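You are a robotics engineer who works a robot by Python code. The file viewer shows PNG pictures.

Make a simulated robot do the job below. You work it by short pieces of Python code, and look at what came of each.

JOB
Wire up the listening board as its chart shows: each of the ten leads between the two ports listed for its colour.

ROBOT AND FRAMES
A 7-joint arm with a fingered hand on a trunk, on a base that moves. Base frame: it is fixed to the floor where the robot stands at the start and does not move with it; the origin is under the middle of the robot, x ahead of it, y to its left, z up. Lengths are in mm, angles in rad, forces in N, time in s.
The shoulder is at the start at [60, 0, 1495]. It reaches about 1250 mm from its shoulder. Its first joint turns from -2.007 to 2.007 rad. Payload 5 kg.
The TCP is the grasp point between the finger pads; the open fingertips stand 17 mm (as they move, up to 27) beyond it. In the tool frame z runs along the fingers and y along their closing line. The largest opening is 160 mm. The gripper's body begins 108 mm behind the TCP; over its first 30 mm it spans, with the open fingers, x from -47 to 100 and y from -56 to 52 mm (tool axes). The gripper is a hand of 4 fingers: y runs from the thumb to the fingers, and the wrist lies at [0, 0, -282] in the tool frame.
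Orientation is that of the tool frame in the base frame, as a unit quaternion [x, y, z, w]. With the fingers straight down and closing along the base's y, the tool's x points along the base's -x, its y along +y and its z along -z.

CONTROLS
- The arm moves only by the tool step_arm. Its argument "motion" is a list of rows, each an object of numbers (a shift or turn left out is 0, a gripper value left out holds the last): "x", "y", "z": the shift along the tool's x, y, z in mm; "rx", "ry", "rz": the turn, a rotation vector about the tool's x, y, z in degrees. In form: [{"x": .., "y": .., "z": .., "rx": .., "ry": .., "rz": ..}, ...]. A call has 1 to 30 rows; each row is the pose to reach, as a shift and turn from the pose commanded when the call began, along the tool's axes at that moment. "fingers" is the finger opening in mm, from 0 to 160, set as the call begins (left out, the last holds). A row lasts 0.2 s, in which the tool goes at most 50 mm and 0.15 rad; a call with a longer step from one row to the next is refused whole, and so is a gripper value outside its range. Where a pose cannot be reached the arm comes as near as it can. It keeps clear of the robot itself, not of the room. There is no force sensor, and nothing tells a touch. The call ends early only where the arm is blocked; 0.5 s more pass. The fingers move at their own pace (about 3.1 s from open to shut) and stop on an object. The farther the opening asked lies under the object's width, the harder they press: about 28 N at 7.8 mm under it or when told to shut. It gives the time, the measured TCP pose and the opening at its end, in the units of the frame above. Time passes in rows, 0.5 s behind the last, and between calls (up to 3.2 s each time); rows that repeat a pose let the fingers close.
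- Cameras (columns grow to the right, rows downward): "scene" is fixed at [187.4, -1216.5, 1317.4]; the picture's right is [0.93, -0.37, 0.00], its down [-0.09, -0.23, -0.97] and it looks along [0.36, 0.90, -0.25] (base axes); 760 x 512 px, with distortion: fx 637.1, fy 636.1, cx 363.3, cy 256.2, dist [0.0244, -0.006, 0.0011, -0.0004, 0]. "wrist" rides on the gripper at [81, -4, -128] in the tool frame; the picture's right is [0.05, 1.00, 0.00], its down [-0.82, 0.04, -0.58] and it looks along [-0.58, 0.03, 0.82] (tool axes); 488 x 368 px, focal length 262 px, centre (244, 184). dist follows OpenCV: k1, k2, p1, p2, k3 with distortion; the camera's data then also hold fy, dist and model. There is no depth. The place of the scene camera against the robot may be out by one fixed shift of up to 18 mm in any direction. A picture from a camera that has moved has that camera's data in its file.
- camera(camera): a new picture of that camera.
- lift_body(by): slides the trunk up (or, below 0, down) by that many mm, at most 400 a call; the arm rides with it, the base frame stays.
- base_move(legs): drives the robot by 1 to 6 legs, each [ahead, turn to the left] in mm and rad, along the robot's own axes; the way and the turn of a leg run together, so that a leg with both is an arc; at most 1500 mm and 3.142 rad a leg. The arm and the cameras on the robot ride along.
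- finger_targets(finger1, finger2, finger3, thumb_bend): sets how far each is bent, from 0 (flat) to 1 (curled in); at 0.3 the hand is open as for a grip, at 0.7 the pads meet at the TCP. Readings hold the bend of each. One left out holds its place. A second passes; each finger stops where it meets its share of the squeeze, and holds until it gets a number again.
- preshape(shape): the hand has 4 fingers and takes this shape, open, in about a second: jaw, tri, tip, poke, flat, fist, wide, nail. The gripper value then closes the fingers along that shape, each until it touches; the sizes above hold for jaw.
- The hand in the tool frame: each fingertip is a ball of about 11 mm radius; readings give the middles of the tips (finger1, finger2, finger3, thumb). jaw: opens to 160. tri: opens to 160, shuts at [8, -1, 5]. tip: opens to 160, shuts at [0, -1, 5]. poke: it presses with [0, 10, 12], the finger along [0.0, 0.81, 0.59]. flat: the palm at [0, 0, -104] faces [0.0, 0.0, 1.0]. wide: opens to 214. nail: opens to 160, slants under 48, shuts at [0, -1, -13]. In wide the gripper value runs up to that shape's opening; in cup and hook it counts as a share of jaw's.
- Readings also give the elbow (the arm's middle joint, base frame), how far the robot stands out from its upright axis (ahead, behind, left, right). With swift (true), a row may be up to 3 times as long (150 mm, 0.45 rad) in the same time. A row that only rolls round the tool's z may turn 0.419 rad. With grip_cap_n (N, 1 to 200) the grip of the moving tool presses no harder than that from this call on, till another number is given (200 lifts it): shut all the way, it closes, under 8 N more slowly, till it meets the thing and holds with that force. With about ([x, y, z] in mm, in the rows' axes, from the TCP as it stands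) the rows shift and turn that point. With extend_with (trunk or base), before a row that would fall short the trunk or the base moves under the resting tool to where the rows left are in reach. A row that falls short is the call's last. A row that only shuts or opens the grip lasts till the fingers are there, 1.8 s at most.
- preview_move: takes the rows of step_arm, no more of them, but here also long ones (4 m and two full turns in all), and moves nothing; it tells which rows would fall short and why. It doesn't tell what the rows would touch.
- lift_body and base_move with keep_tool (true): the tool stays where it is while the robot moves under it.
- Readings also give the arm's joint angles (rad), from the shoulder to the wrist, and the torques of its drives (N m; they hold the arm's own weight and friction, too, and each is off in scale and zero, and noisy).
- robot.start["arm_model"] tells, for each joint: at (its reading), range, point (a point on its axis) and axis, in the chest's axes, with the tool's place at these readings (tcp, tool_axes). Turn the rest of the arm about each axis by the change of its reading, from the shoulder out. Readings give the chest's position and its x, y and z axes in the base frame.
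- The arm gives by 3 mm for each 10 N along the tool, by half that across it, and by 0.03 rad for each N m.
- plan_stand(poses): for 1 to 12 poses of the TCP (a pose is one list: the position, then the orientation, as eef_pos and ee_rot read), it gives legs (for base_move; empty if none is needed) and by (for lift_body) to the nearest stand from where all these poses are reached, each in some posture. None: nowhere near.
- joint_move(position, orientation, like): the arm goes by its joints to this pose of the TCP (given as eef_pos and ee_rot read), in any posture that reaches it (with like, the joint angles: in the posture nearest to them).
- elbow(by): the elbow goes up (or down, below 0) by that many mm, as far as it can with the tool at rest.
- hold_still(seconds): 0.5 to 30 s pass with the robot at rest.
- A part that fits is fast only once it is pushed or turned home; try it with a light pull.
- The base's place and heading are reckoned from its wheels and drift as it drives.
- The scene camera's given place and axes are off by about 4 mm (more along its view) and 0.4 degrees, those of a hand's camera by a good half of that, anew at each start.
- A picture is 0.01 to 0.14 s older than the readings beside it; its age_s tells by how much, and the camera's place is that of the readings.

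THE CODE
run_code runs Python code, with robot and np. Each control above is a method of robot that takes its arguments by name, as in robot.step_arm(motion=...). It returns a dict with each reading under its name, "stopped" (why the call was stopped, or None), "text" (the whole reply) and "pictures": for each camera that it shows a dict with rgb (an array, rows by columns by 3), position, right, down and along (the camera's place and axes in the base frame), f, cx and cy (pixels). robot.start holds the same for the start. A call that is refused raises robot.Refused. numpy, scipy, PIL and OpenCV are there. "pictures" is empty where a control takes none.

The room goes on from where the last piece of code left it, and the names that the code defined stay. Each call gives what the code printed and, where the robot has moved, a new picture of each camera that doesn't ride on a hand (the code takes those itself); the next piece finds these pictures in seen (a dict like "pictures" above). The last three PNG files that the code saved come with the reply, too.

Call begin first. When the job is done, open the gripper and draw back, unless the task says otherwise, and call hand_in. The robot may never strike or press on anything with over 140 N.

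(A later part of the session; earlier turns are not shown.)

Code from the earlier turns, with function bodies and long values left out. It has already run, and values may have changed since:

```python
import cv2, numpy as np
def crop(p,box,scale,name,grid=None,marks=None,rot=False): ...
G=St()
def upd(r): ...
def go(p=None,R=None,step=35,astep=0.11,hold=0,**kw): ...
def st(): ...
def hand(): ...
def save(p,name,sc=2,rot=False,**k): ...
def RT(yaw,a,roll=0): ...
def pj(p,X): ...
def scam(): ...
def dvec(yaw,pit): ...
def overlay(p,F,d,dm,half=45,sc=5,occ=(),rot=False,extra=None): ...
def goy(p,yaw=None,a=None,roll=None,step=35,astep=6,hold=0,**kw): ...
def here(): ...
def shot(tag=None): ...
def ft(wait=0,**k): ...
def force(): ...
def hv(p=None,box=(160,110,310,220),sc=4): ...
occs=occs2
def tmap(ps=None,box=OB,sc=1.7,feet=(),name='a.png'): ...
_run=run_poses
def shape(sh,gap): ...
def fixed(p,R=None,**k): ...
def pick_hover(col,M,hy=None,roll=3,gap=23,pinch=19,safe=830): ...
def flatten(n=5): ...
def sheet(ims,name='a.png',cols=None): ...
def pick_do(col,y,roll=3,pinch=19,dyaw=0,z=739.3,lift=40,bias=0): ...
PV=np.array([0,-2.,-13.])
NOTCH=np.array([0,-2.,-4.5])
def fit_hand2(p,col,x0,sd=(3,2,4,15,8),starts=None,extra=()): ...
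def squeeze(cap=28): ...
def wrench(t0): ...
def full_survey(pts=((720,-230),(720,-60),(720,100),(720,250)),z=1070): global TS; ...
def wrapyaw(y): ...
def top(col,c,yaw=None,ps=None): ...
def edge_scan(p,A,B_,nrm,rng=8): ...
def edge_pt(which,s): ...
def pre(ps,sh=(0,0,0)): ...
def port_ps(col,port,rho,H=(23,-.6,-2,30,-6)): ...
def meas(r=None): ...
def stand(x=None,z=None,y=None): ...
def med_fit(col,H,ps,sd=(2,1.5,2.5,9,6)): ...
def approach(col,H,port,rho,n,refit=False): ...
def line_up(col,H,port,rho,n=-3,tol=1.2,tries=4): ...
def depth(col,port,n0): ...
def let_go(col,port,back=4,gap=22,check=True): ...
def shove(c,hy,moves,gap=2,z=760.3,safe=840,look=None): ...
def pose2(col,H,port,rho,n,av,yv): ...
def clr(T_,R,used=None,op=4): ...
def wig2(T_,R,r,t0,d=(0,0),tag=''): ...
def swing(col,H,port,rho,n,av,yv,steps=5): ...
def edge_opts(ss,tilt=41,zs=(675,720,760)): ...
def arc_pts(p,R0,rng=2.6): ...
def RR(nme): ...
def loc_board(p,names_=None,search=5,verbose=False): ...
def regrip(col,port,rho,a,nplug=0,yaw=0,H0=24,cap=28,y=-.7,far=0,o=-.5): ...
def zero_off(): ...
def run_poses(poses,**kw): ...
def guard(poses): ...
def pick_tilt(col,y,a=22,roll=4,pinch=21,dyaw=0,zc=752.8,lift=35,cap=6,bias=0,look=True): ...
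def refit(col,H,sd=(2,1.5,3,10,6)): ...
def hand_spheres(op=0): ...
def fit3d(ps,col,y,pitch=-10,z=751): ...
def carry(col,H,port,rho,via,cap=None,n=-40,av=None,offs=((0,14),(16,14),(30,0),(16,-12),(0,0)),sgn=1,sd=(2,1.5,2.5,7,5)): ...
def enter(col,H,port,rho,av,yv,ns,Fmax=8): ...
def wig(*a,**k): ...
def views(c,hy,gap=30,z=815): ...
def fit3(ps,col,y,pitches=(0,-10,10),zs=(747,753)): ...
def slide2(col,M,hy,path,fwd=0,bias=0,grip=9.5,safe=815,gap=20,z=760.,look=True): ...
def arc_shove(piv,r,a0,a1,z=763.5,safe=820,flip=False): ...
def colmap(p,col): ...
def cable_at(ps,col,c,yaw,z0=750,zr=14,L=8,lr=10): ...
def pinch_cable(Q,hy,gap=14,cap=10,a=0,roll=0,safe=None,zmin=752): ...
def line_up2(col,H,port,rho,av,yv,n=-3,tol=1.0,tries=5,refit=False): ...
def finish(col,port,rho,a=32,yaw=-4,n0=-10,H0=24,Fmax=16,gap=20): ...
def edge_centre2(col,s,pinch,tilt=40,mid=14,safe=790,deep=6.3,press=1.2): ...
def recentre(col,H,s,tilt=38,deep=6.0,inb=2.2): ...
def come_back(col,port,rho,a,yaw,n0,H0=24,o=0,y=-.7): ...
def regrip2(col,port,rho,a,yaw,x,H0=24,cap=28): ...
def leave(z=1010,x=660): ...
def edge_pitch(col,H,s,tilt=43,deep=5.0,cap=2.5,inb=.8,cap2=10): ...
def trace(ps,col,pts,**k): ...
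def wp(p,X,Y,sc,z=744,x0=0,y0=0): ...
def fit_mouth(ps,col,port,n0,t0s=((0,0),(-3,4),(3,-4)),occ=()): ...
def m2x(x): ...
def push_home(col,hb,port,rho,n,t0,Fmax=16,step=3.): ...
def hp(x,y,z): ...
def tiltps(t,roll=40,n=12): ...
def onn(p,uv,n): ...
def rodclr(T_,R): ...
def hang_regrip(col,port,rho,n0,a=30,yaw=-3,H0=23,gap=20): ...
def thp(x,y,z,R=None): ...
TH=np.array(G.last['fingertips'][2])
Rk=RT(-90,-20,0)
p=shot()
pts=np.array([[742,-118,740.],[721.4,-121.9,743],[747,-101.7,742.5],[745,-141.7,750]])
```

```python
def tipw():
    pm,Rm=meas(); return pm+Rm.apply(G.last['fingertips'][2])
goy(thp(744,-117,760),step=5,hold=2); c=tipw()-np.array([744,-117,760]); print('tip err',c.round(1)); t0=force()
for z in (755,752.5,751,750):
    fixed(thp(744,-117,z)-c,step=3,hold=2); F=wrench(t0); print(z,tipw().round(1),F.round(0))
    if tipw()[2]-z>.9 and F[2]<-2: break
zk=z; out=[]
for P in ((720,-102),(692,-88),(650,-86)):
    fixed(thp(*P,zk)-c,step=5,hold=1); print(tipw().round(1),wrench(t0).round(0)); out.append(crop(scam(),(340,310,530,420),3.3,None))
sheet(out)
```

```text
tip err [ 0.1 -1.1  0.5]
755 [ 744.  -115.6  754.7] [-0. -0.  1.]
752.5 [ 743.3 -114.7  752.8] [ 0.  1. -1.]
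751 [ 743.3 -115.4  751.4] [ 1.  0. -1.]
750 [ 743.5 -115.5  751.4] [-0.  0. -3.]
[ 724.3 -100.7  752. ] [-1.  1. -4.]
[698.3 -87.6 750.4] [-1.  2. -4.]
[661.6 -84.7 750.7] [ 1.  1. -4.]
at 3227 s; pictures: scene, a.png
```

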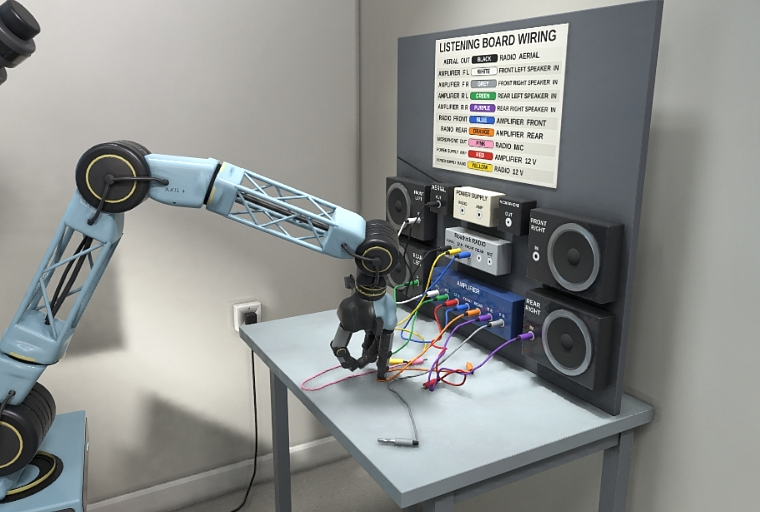

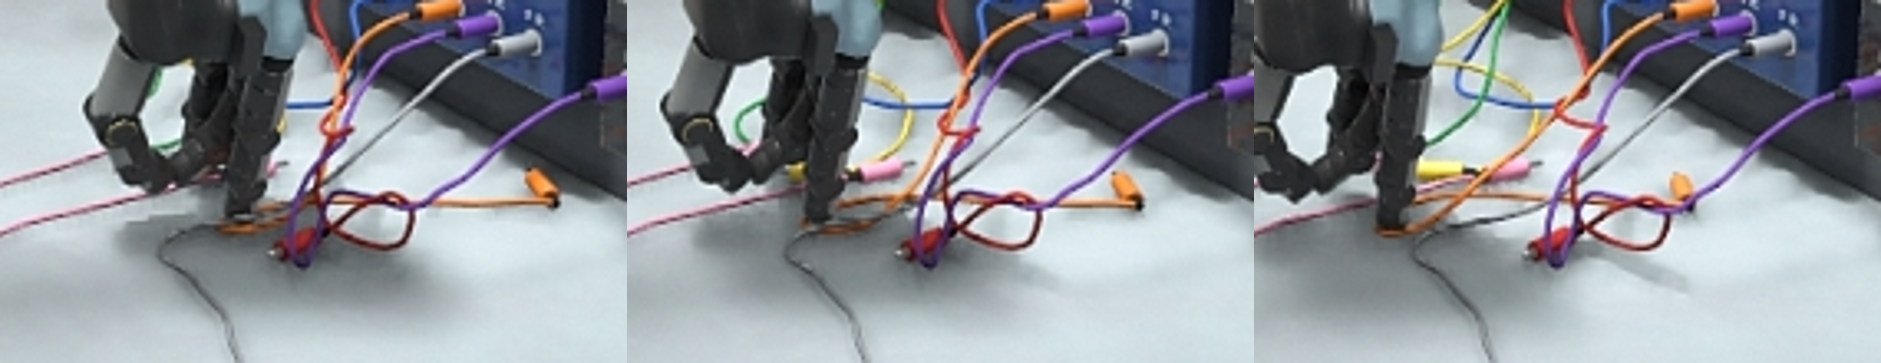

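```python
zk=750.6; out=[]
for P in ((605,-94),(560,-115),(535,-165)):
    fixed(thp(*P,zk)-c,step=5,hold=1); F=wrench(t0); print(tipw().round(1),F.round(0),G.last['bend']); out.append(crop(scam(),(320,310,520,440),3.1,None))
    if abs(F[0])>6: break
sheet(out)
```

```text
[617.3 -93.9 749.6] [ 0.  1. -7.] [0.54, 0.72, 0.49, 0.72]
[ 574.7 -113.5  749.5] [ 1.  1. -8.] [0.54, 0.72, 0.48, 0.72]
[ 549.3 -163.7  751.2] [ 1.  1. -9.] [0.54, 0.72, 0.47, 0.72]
at 3235 s; pictures: scene, a.png
```

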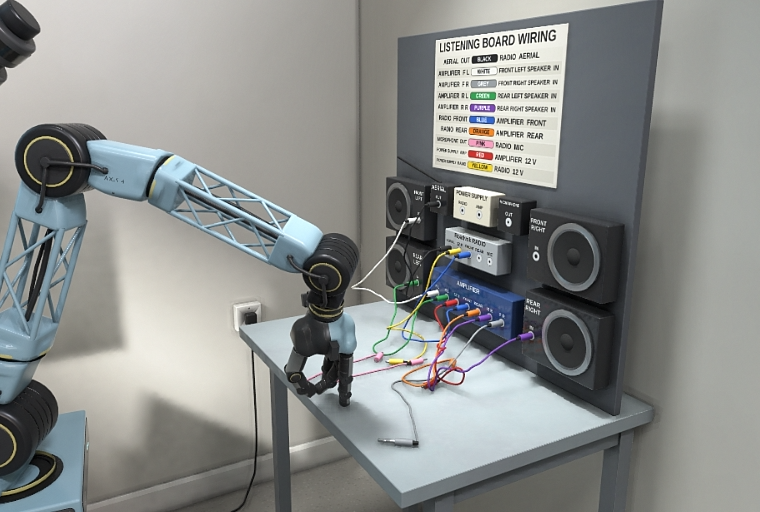

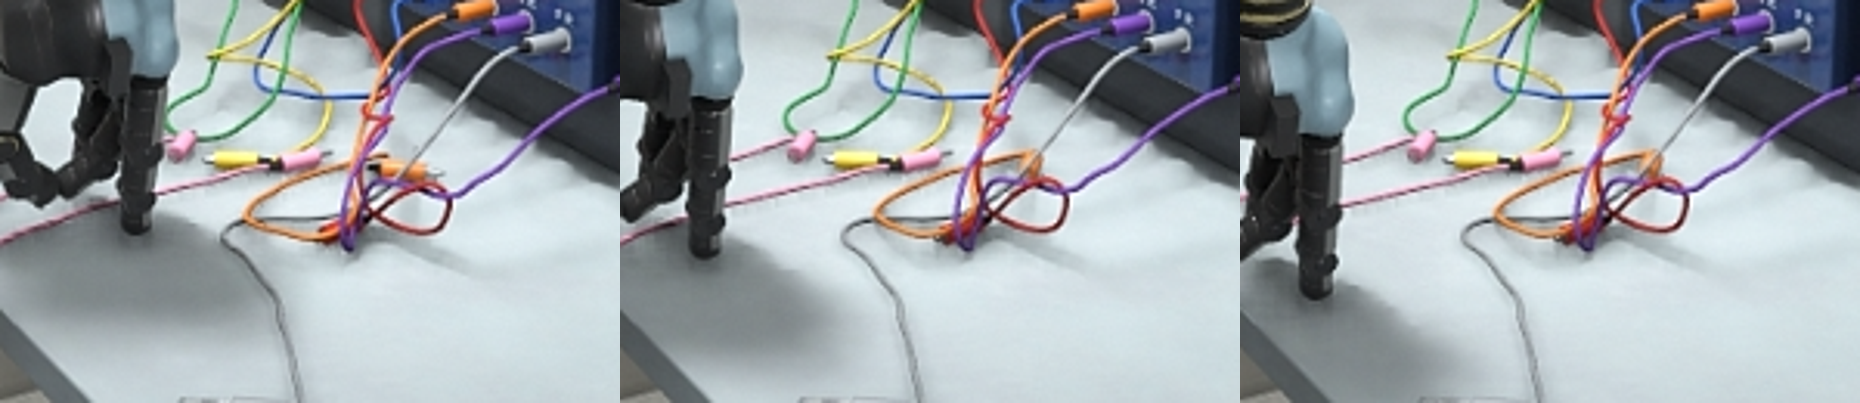

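```python
go(G.p+[0,0,60],step=12); goy([620,-120,900],-45,0,0,step=20); upd(robot.preshape(shape='wide')); G.margin=1; G.mode='tip'
V=[]; ims=[]
for P,yw,a_ in (([690,-70,870],-75,0),([680,-120,870],0,10),([720,-190,875],55,0)):
    goy(P,yw,a_,0,step=20,hold=2); V.append(shot())
for v in V:
    uv=pj(v,[760,-110,760]).ravel(); ims.append(crop(v,(uv[0]-115,uv[1]-100,uv[0]+115,uv[1]+100),2.75,None,rot=True))
sheet(ims)
```

```text
at 3247 s; pictures: scene, a.png
```

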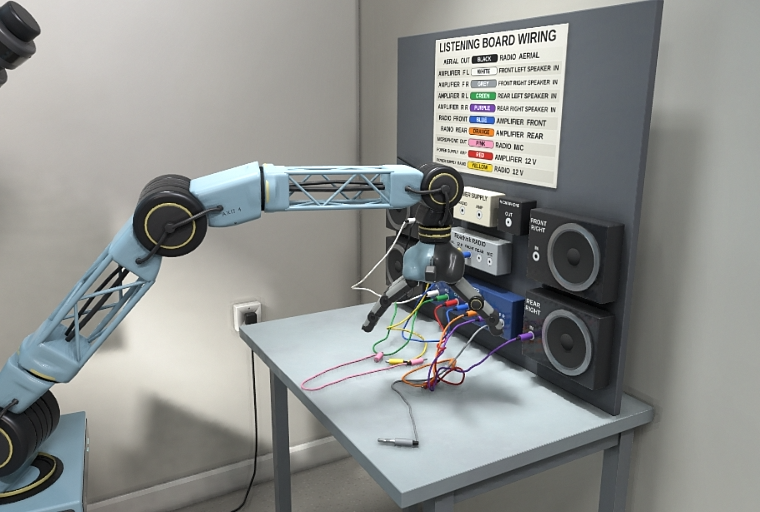

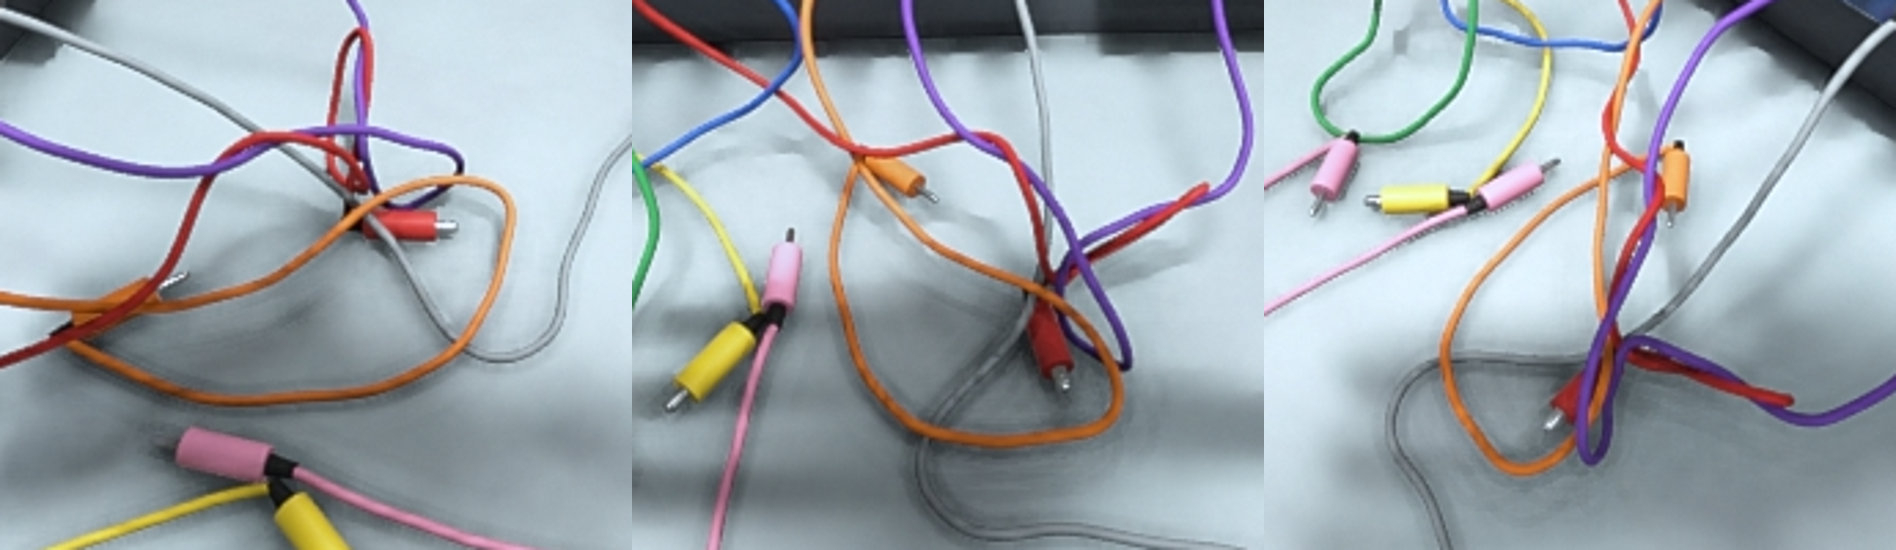

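```python
goy([670,-110,910],-10,0,0,step=20)
ro=trace(V,'orange',[((700,-130),95),((700,-110),80),((708,-93),55),((725,-78),30),((750,-68),12),((780,-65),0),((810,-68),-12)],z0=758,zr=18,L=5,lr=12)
sheet([crop(v,(110,40,390,260),2.2,None,rot=True,marks=pj(v,np.array([q[0] for q in ro]))) for v in V])
```

```text
cable [ 693.9 -130.5  752.3] yaw 87.5 pitch -0.8 score 0.9
cable [ 698.5 -109.7  747.6] yaw 70.1 pitch -5.0 score 0.93
cable [709.2 -93.8 744.4] yaw 45.5 pitch -2.7 score 0.89
cable [726.2 -80.1 742.1] yaw 30.6 pitch -1.2 score 0.85
cable [750.3 -69.4 741.7] yaw 19.4 pitch -0.7 score 0.85
cable [780.  -59.1 741.4] yaw 10.4 pitch 0.5 score 0.84
cable [812.2 -57.9 742.8] yaw -1.1 pitch 0.2 score 0.87
at 3250 s; pictures: scene, a.png
```

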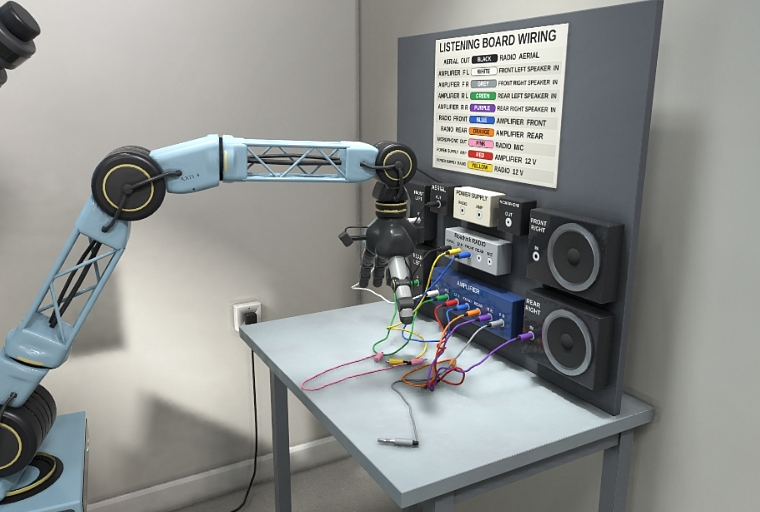

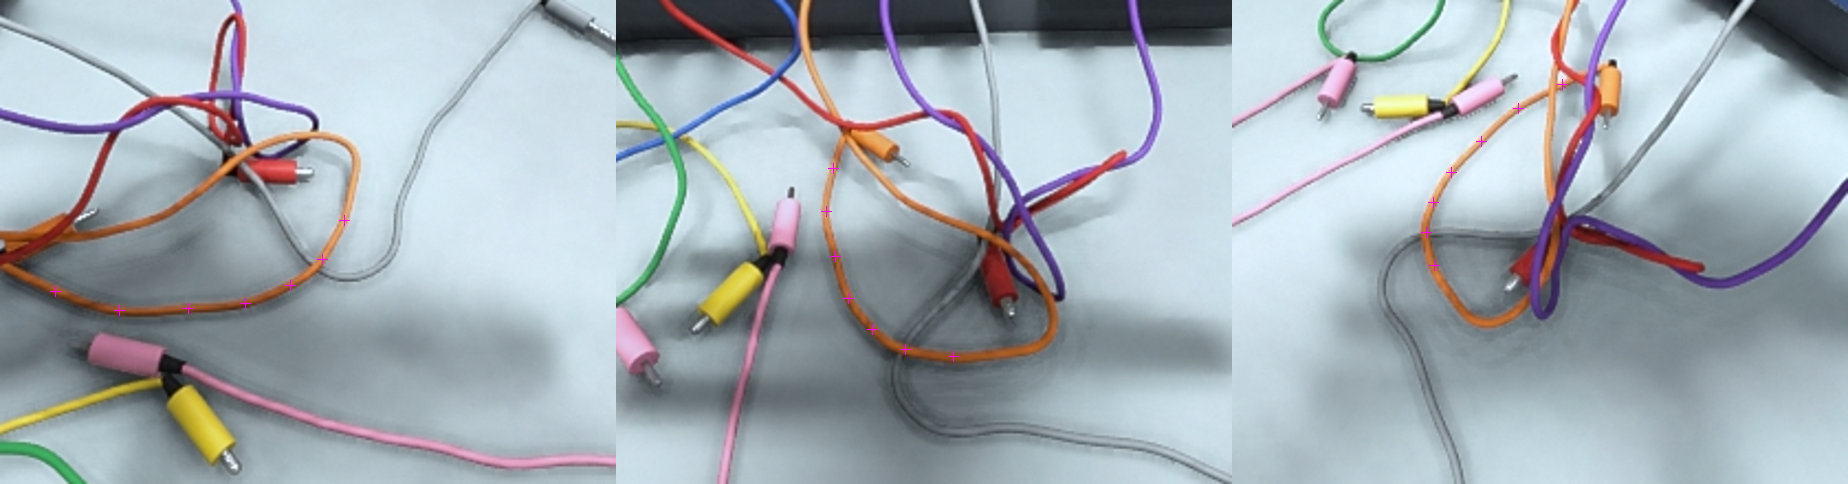

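```python
goy([660,-136,880],-90,0,5,step=20); shape('tip',13); G.mode='tip'
goy([670,-136,830],-90,0,20,step=15,hold=2); pa=shot(); goy([690,-136,800],-90,0,5,step=10,hold=2); pb=shot()
Q,yw,pt=cable_at([pa,pb]+V[1:],'orange',(694,-138),92,z0=754,zr=8,L=5,lr=6)
sheet([save(q,None,1.5,rot=True,marks=pj(q,Q)) for q in (pa,pb)])
```

```text
cable [ 693.  -138.   754.3] yaw 93.5 pitch 0.6 score 0.96
at 3261 s; pictures: scene, a.png
```

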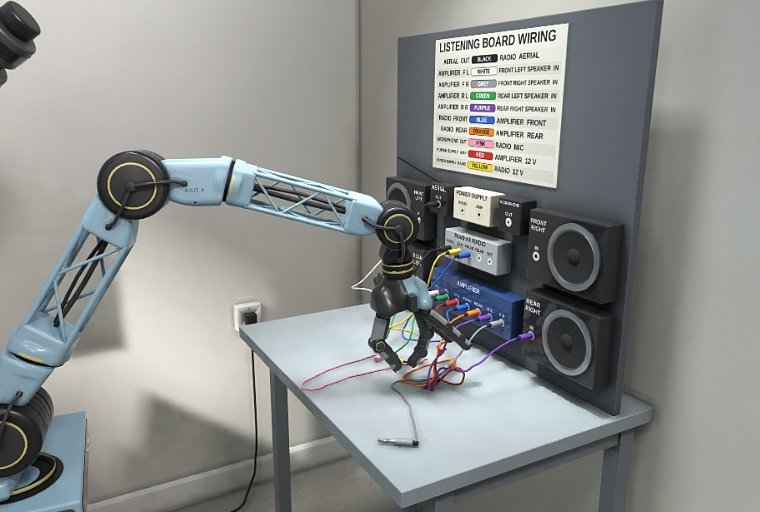

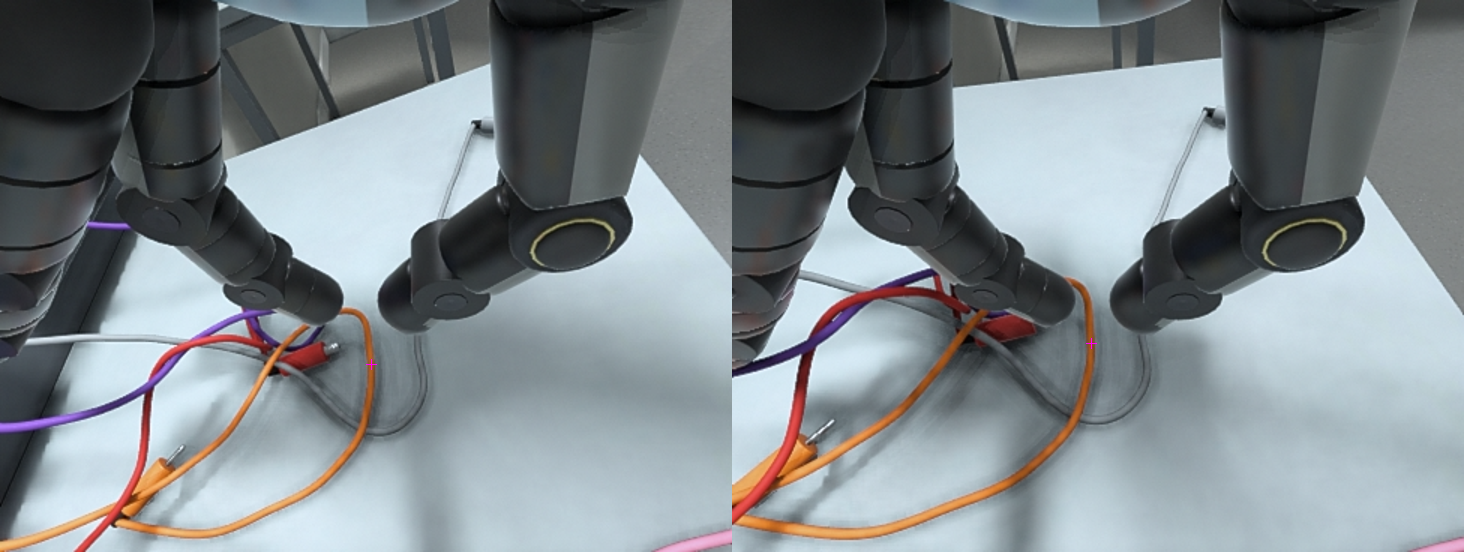

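```python
ims=pinch_cable((693,-139,753.2),-88,gap=13,cap=12,roll=3)
goy([665,-135,800],step=8,hold=2); ims.append(save(shot(),None,1.15,rot=True)); ims.append(crop(scam(),(330,290,520,420),3.2,None)); sheet(ims)
```

```text
down [ 0.69 -0.43  2.34]
tip gap 0.1 bend [0.1, 0.7, 0.11, 0.7] tips [[29.5, 113.9, -5.8], [0.3, 9.6, 6.7], [-30.2, 113.4, -6.4], [0.4, -11.9, 6.5]]
at 3272 s; pictures: scene, a.png
```

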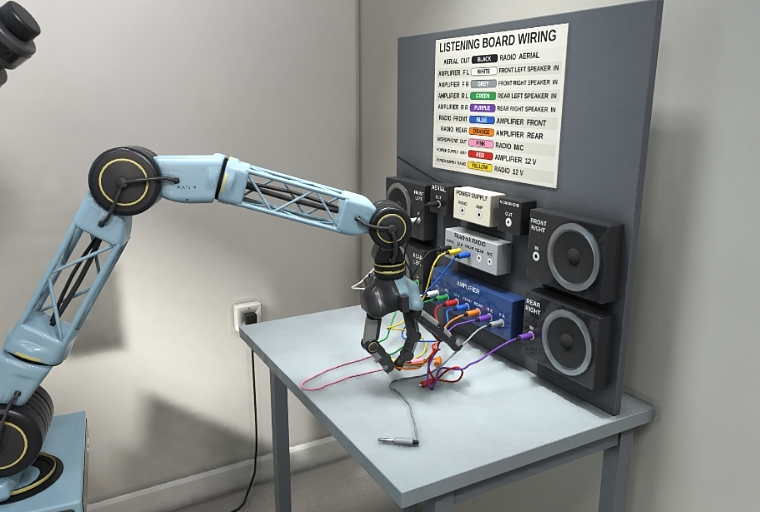

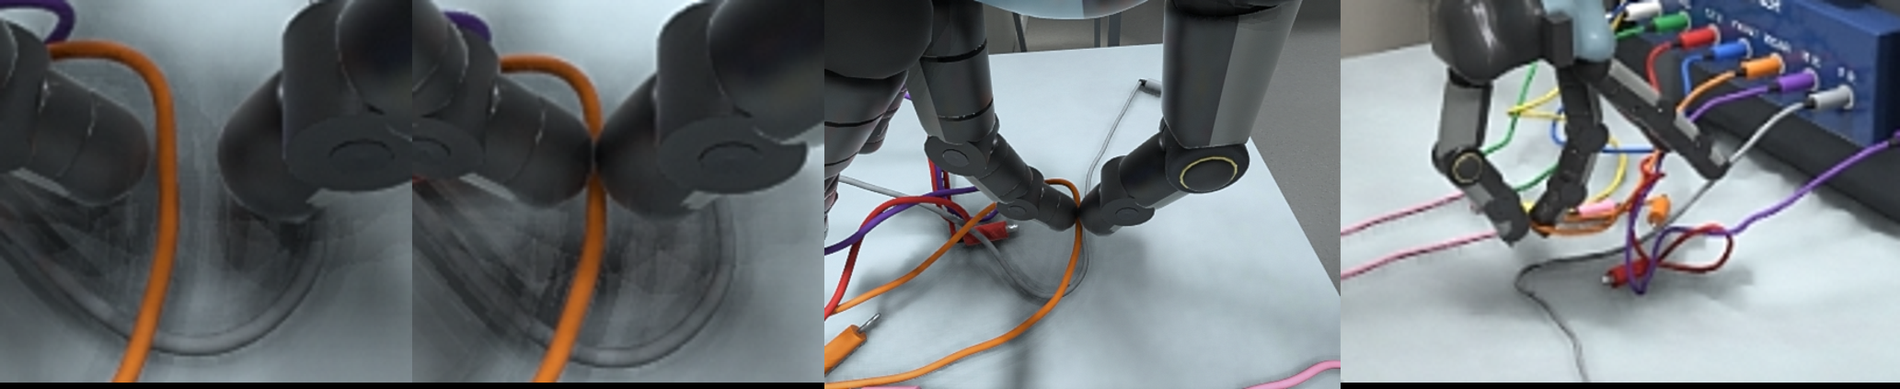

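```python
out=[]; t0=force()
for P,yw in (([635,-125,850],-60),([622,-115,920],-25),([632,-110,995],5)):
    goy(P,yw,0,0,step=8,astep=4,hold=4); out.append(crop(scam(),(320,240,520,420),3,None))
hand(); sheet(out)
```

```text
fingers gap 127.1 bend [0.02, 0.7, 0.0, 0.7] tips [[30.2, 125.3, -16.1], [0.3, 10.5, 6.9], [-29.9, 126.2, -17.5], [0.4, -11.9, 6.5]]
at 3281 s; pictures: scene, a.png
```

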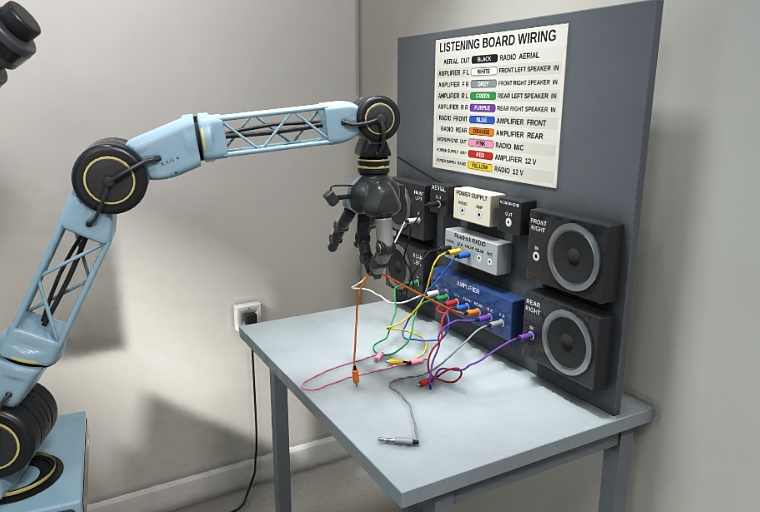

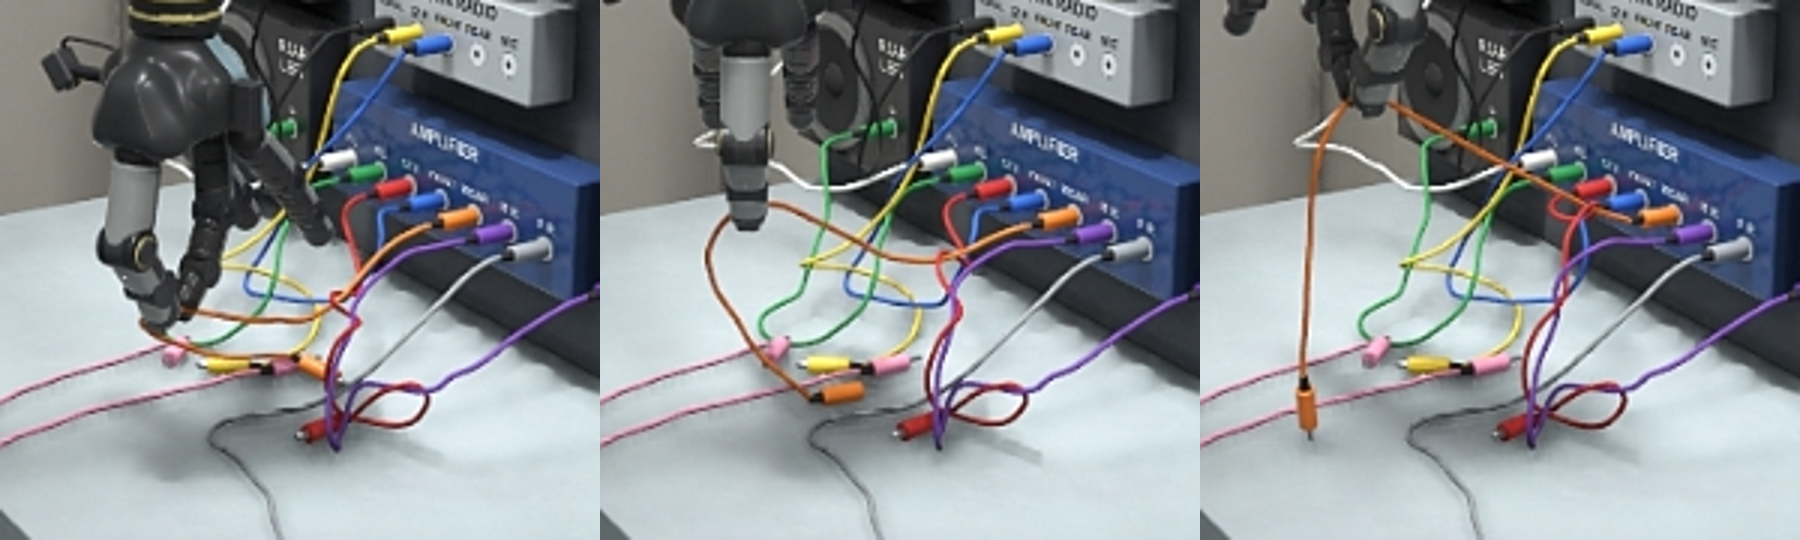

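```python
out=[]
for k,(P,yw) in enumerate((([648,-135,988],10),([652,-132,972],15),([668,-105,945],25),([685,-72,905],35),([700,-40,860],40),([708,-18,815],40))):
    goy(P,yw,0,0,step=6,astep=4,hold=2)
    if k in (1,3,5): out.append(crop(scam(),(310,270,510,450),3,None))
sheet(out)
```

```text
at 3293 s; pictures: scene, a.png
```

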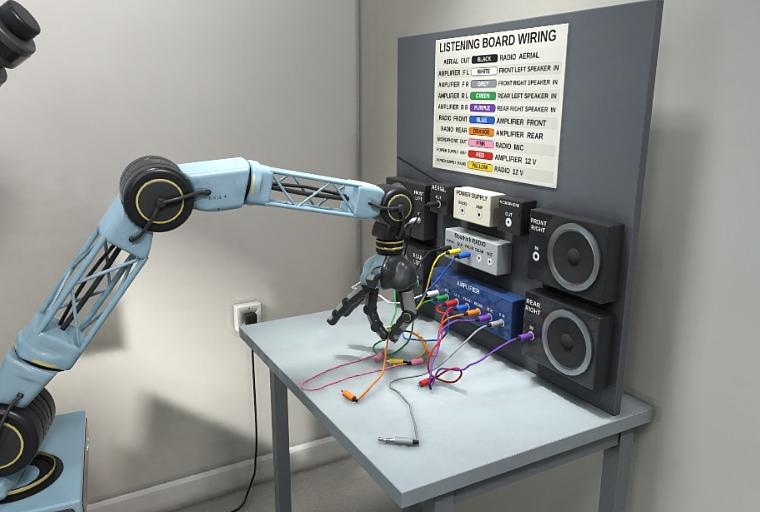

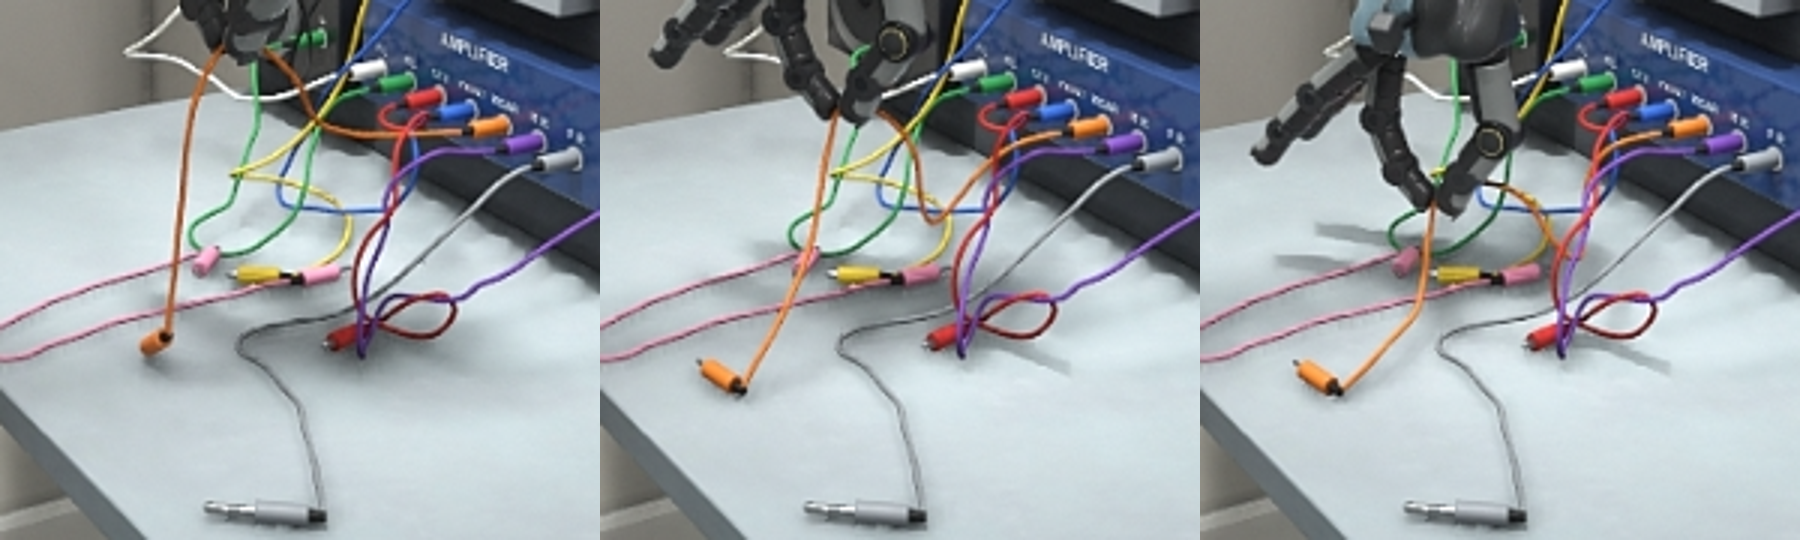

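```python
goy([728,-12,850],step=5,hold=2); i0=crop(scam(),(310,290,490,440),3,None)
goy([715,-15,830],step=5,hold=1); go(fingers=24,grip_cap_n=200,hold=4); go(G.p+[-20,0,40],step=8,hold=2); i1=crop(scam(),(310,290,490,440),3,None)
goy([640,-40,930],0,0,0,step=20); sheet([i0,i1],'b.png')
full_survey(pts=((670,-240),(680,-110),(740,-20),(700,110))); tmap()
```

```text
at 3317 s; pictures: scene, b.png, a.png
```

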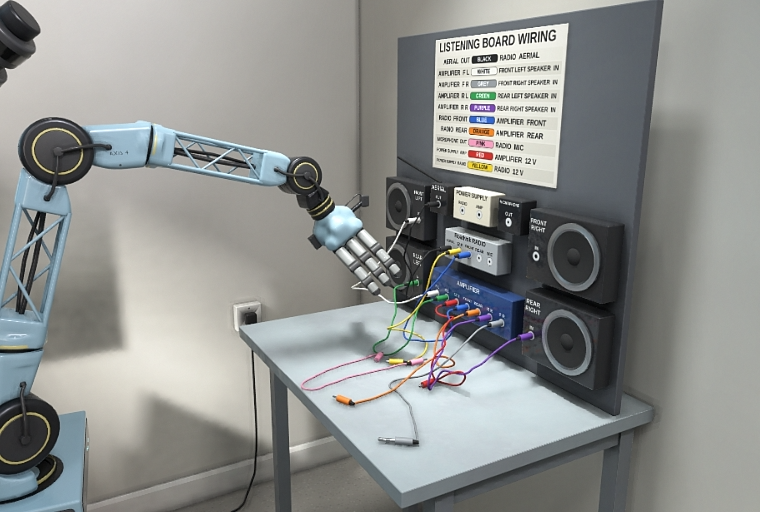

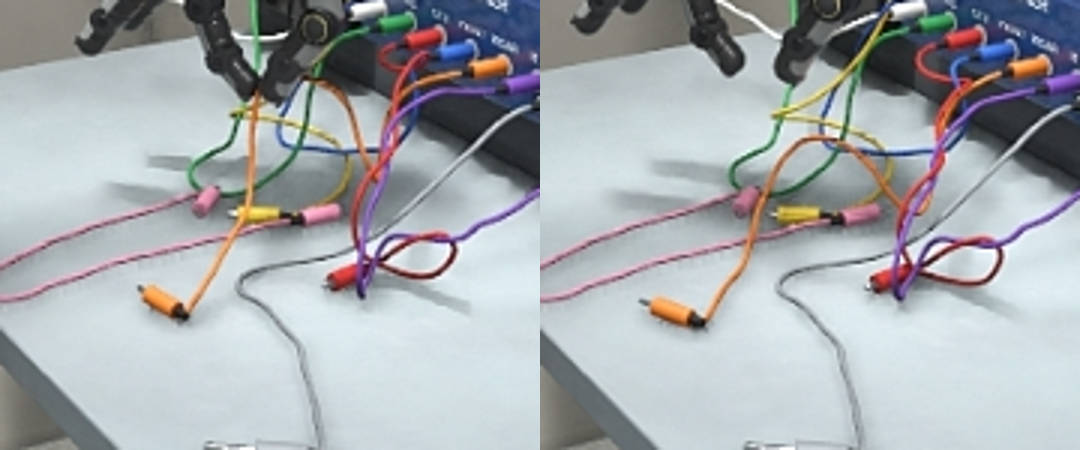

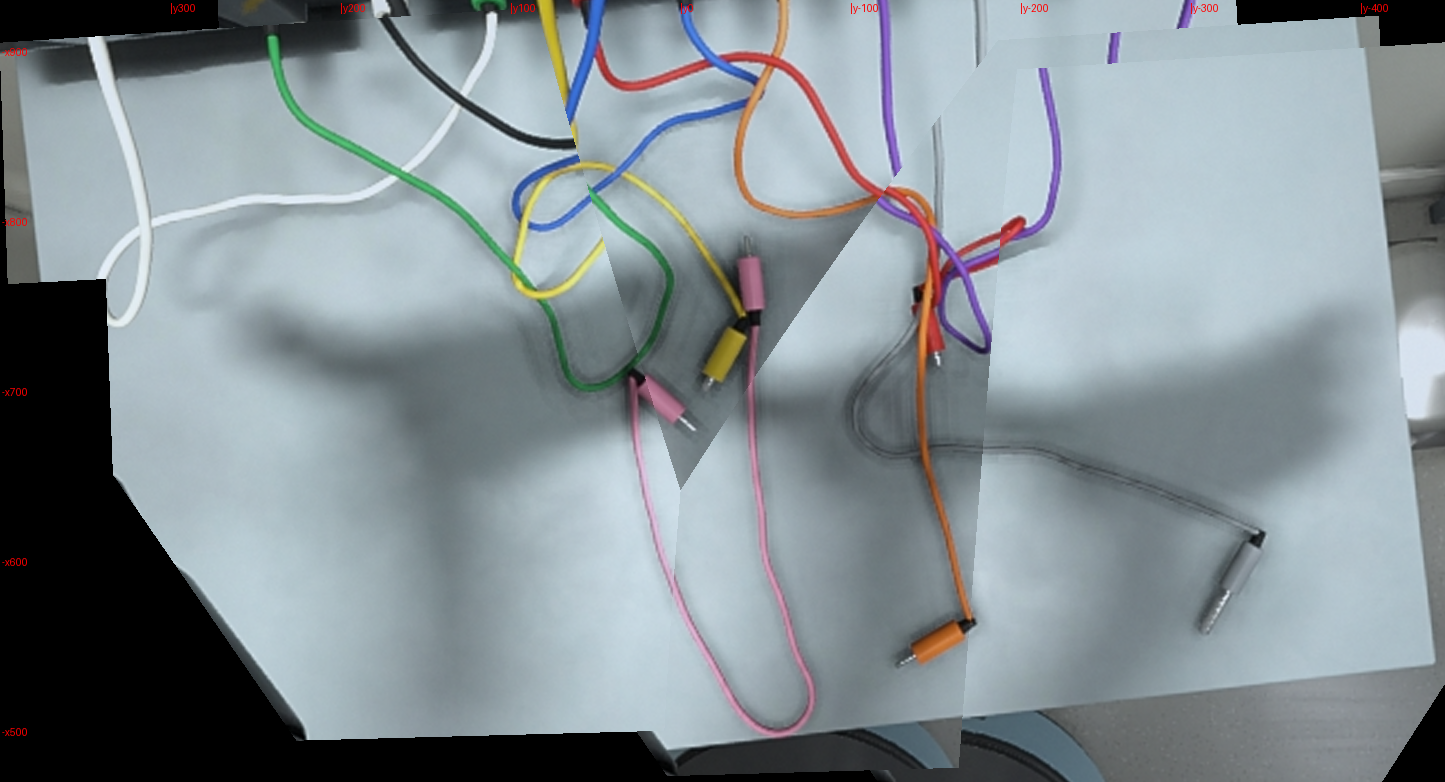

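```python
G.mode='nail'; O2=top('orange',(553,-147),120); O2[2]=wrapyaw(O2[2])
goy([600,-150,900],-200,0,0); shape('nail',23); stand(z=700)
print(pre([(np.array([556,-151,z]),RT(yw,0,3)) for z,yw in ((850,-220),(830,O2[2]),(780,O2[2]),(739,O2[2]))]))
y,s,im,p=pick_hover('orange',O2,pinch=20); sheet([im,save(p,None,1.4,rot=True)])
```

```text
orange [ 553.78 -151.12 -239.82] 1.16
trunk kept to [ 0.2 -1.   2.7] [-0.17  0.38 -0.15] [-97.0, -0.3, 0.004] 700.7 None
ok
hover orange [ 553.58 -151.74 -239.67] 1.06 moved [-0.2  -0.62]
at 3329 s; pictures: scene, a.png
```

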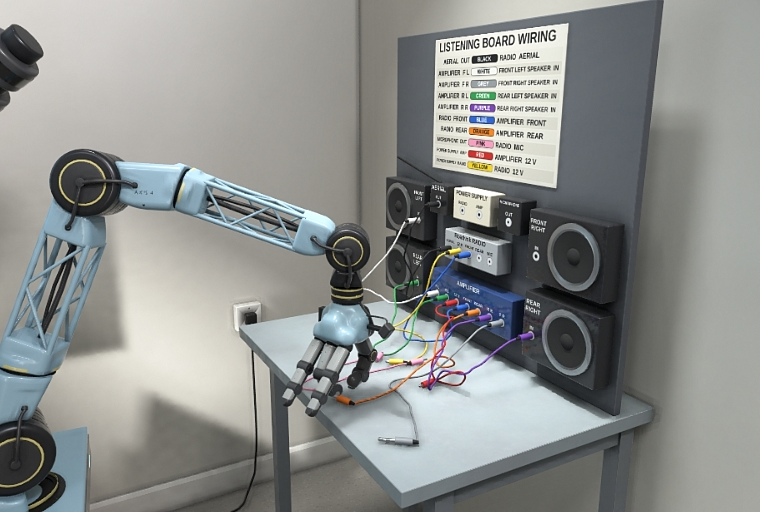

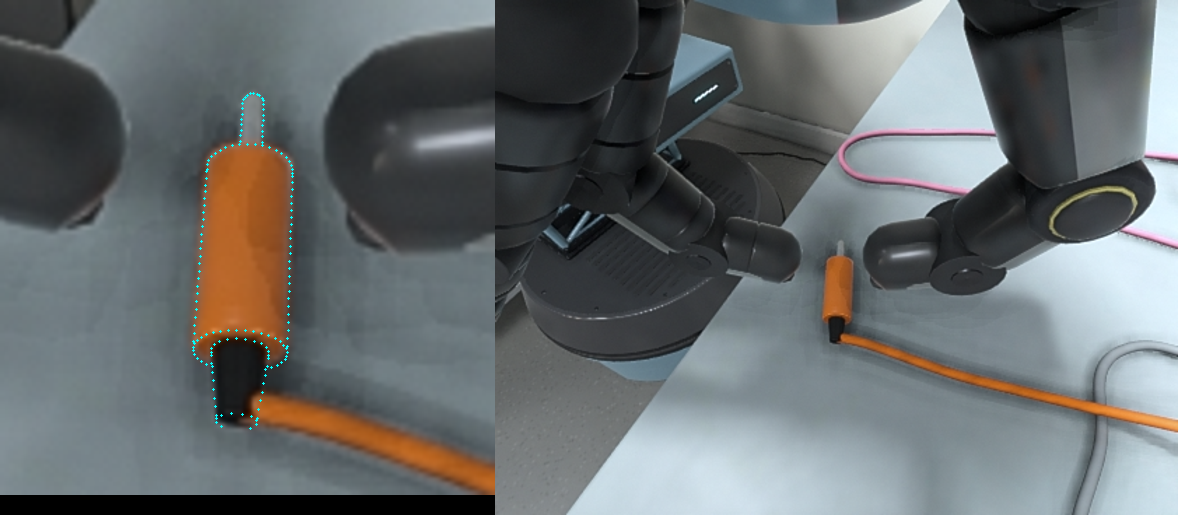

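```python
h,s,im=pick_do('orange',y,pinch=20)
goy([545,-185,785],-160,0,6,step=10); goy([520,-235,780],-83,0,18,step=10,hold=2); st()
edge_opts([-150,-180,-210,-240],zs=(680,700,725)); sheet([im,save(shot(),None,1.4,rot=True)])
```

```text
down [0.35 0.62 0.3 ] [  0.26 -25.93  -3.31 -19.71  -0.46   0.04   0.08]
nail gap 6.3 bend [0.27, 0.74, 0.27, 0.58] tips [[30.0, 93.3, 5.0], [0.1, 12.4, -12.2], [-30.5, 94.1, 4.1], [0.8, -17.5, -13.9]]
inhand [-8.51 -1.8  -2.61 -0.42  0.27] 1.25
t 3344.8 pos [ 520.  -235.4  781.7] err [-0.67  0.34  2.98] rerr(deg) [-0.45  0.21 -0.09] gap 131.8 q [0.192, 0.098, -0.307, 1.89, 0.255, 0.913, -0.747]
680 [(-150, 'ok'), (-180, 'ok'), (-210, 'ok'), (-240, 'ok')]
700 [(-150, 'ok'), (-180, 'ok'), (-210, 'ok'), (-240, '17,18,19P')]
725 [(-150, '16,17,18,19P'), (-180, '16,17,18,19P'), (-210, '16,17,18,19P'), (-240, 'ok')]
at 3345 s; pictures: scene, a.png
```

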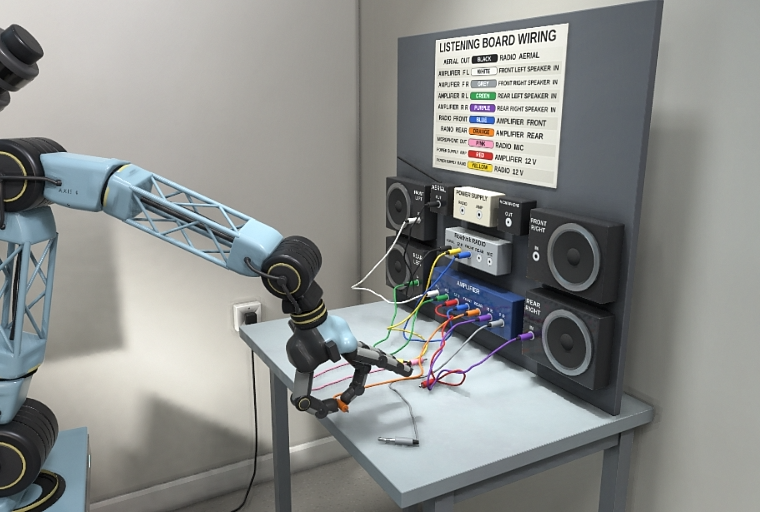

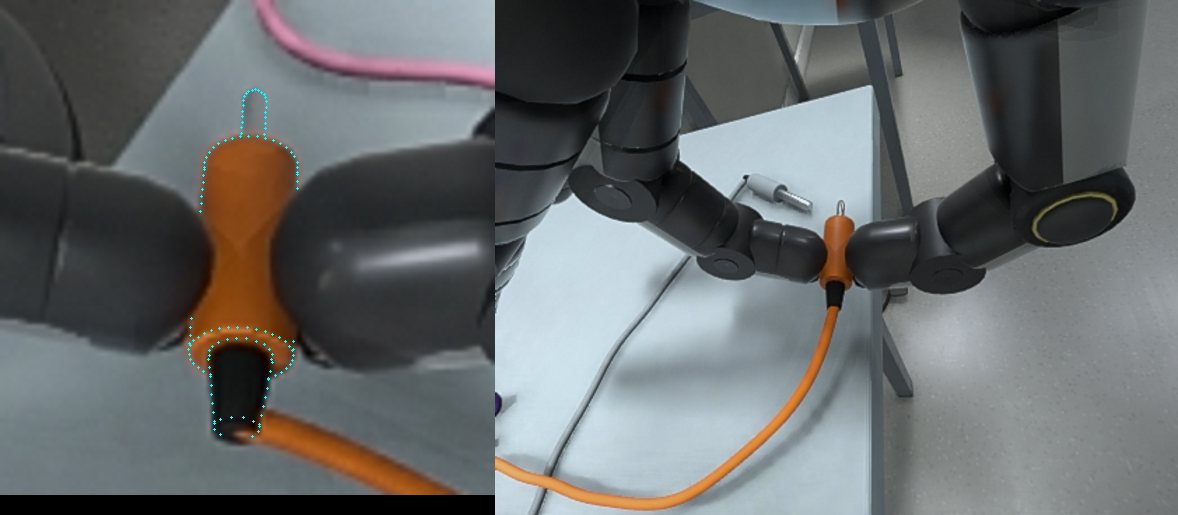

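```python
def edge3(col,s,pinch,tilt=40,deep=6.2,inb=.6,safe=780):
    E,hy=edge_pt('F',s); hy+=360*round((G.yaw-hy)/360); R=RT(hy,0,40); zt=R.apply([0,0,1]); yt=R.apply([0,1,0]); d=dvec(hy,0); ims=[]
    T0=E-zt*20-R.apply(NOTCH); goy([*T0[:2],safe],hy,0,25,step=15,astep=5); goy(T0,hy,0,40,step=10,astep=5,hold=2)
    p=shot(); G.tips=p['tips']; sc_=edge_scan(p,E+d*50,E+d*95,-yt,rng=6); off=np.median(sc_); print('edge scan',sc_)
    if abs(off)<3.5 and np.median(abs(sc_-off))<.6: E=E-yt*off
    E=E+yt*inb; G.off=p['meas'][0]-G.p
    fixed(E-zt*8-R.apply(NOTCH),step=5,hold=1); fixed(E-zt*3.5-R.apply(NOTCH),step=4,hold=1); print('press',round((meas()[0]-G.p-G.off)@zt,1))
    Cw=E-zt*deep; fixed(Cw-R.apply(PV),step=4,hold=3,fingers=11.5,grip_cap_n=200); print('eased',round((meas()[0]-G.p-G.off)@zt,1),G.last['finger_gap']); ims.append(hv(box=(170,110,310,240),sc=3.4))
    for roll in (40,36,44,33,47):
        ps=[(Cw-RT(hy,a,40+(roll-40)*a/tilt).apply(PV)-G.off,RT(hy,a,40+(roll-40)*a/tilt)) for a in np.linspace(0,tilt,12)[1:]]; ps+=[ps[-1]]
        if pre(ps)=='ok': _run(ps); G.a,G.roll=tilt,roll; break
    else: print('no tilt path')
    ims.append(hv(box=(170,110,310,240),sc=3.4)); go(fingers=0,grip_cap_n=8,hold=4); print('roll',roll,'gap',G.last['finger_gap'])
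    go(G.p-zt*14,step=5); go(G.p+[0,0,35],step=10); flatten()
    p=shot(); G.tips=p['tips']; H,s_,m=fit_hand2(p,col,[pinch,-1.2,0,max(G.a-7,0),-2],sd=(3,2,3,12,8))
    return H,ims+[overlay(p,*m,half=50,sc=4.4,occ=occs(p),rot=True)]
stand(z=682); H,ims=edge3('orange',-195,23); sheet(ims)
```

```text
trunk kept to [-0.1  0.3  1.4] [-0.51  0.11 -0.18] [-97.1, -0.3, 0.004] 682.9 None
edge scan [1.2 0.  0.8 0.6 0.6 0.6 0.4 0.6 0.6]
press -0.1
eased 0.3 11.1
roll 40 gap 8.1
inhand [ 22.99  -0.8    0.9   27.47 -10.55] 1.38 | alt []
at 3363 s; pictures: scene, a.png
```

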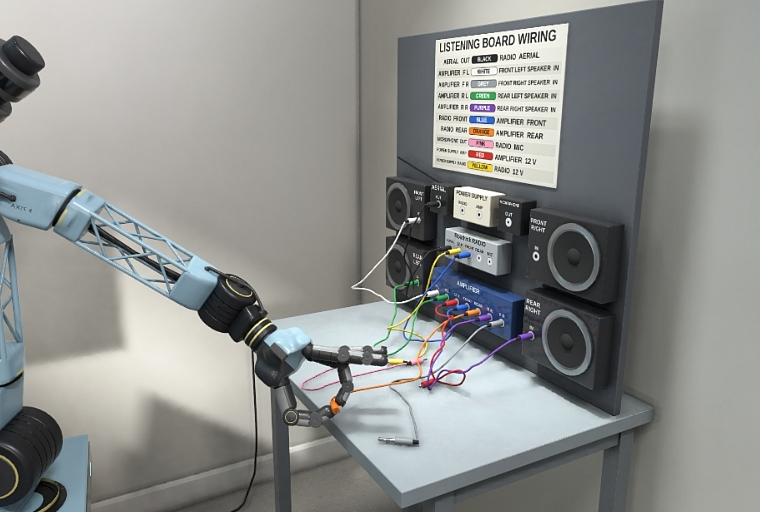

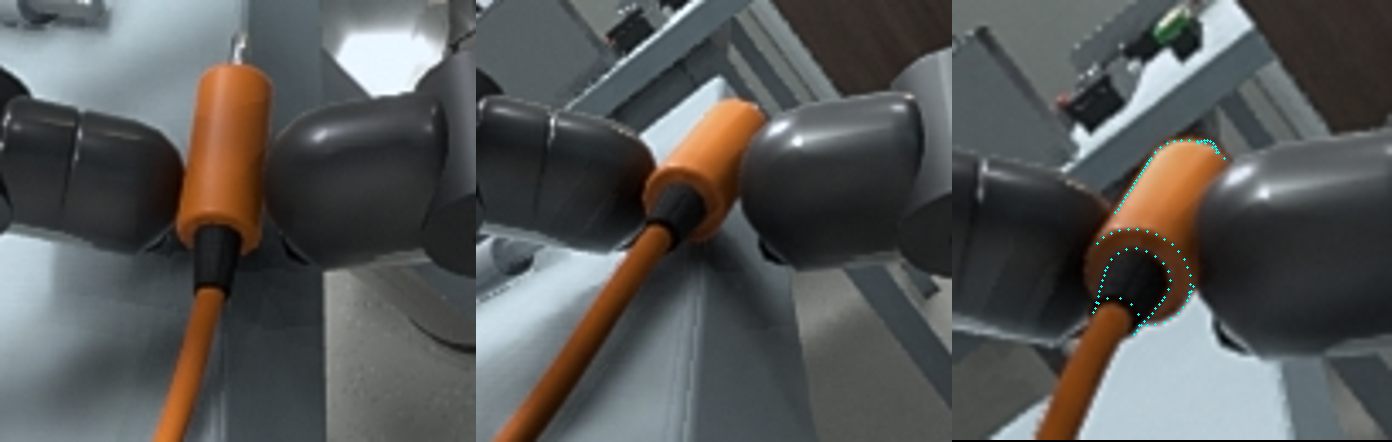

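```python
goy(here()+[40,10,35],a=20,roll=15,step=12); squeeze(20); stand(z=790); rho=38
goy([600,-150,900],-45,24,20,step=12); H,im=refit('orange',H)[:2] if False else (H,None)
print(pre(port_ps('orange','rR',rho,H=H)))
H,ims=carry('orange',H,'rR',rho,[([700,-80,960],0,27,32)]); sheet(ims)
for n in (7,14): print(n,[(r,clr(*pose2('orange',H,'rR',r,n,H[3],H[4]))) for r in (30,35,40)])
```

```text
gap 6.1
fingers gap 131.3 bend [0.0, 0.74, 0.16, 0.59] tips [[30.6, 125.6, -15.4], [-0.3, 11.7, -11.3], [-30.2, 105.2, 0.1], [-0.3, -16.6, -13.9]]
trunk kept to [ 0.9 -0.2 -0.6] [-0.08  0.25 -0.12] [-97.1, -0.3, 0.004] 790.1 None
ok
t 3382.4 pos [841.3 -41.3 958.7] err [-0.55  0.6  -0.35] rerr(deg) [-0.32  0.24  0.07] gap 131.3 q [0.414, 0.67, 0.248, 1.035, 0.707, 1.25, -2.101]
inhand [22.31 -1.19 -0.13 27.71 -7.05] 1.26 | alt []
7 [(30, (10.1, 3, 2.8)), (35, (10.0, 3, 5.0)), (40, (10.0, 3, 7.2))]
14 [(30, (3.1, 3, 2.3)), (35, (3.0, 3, 4.8)), (40, (3.0, 3, 7.0))]
at 3387 s; pictures: scene, a.png
```

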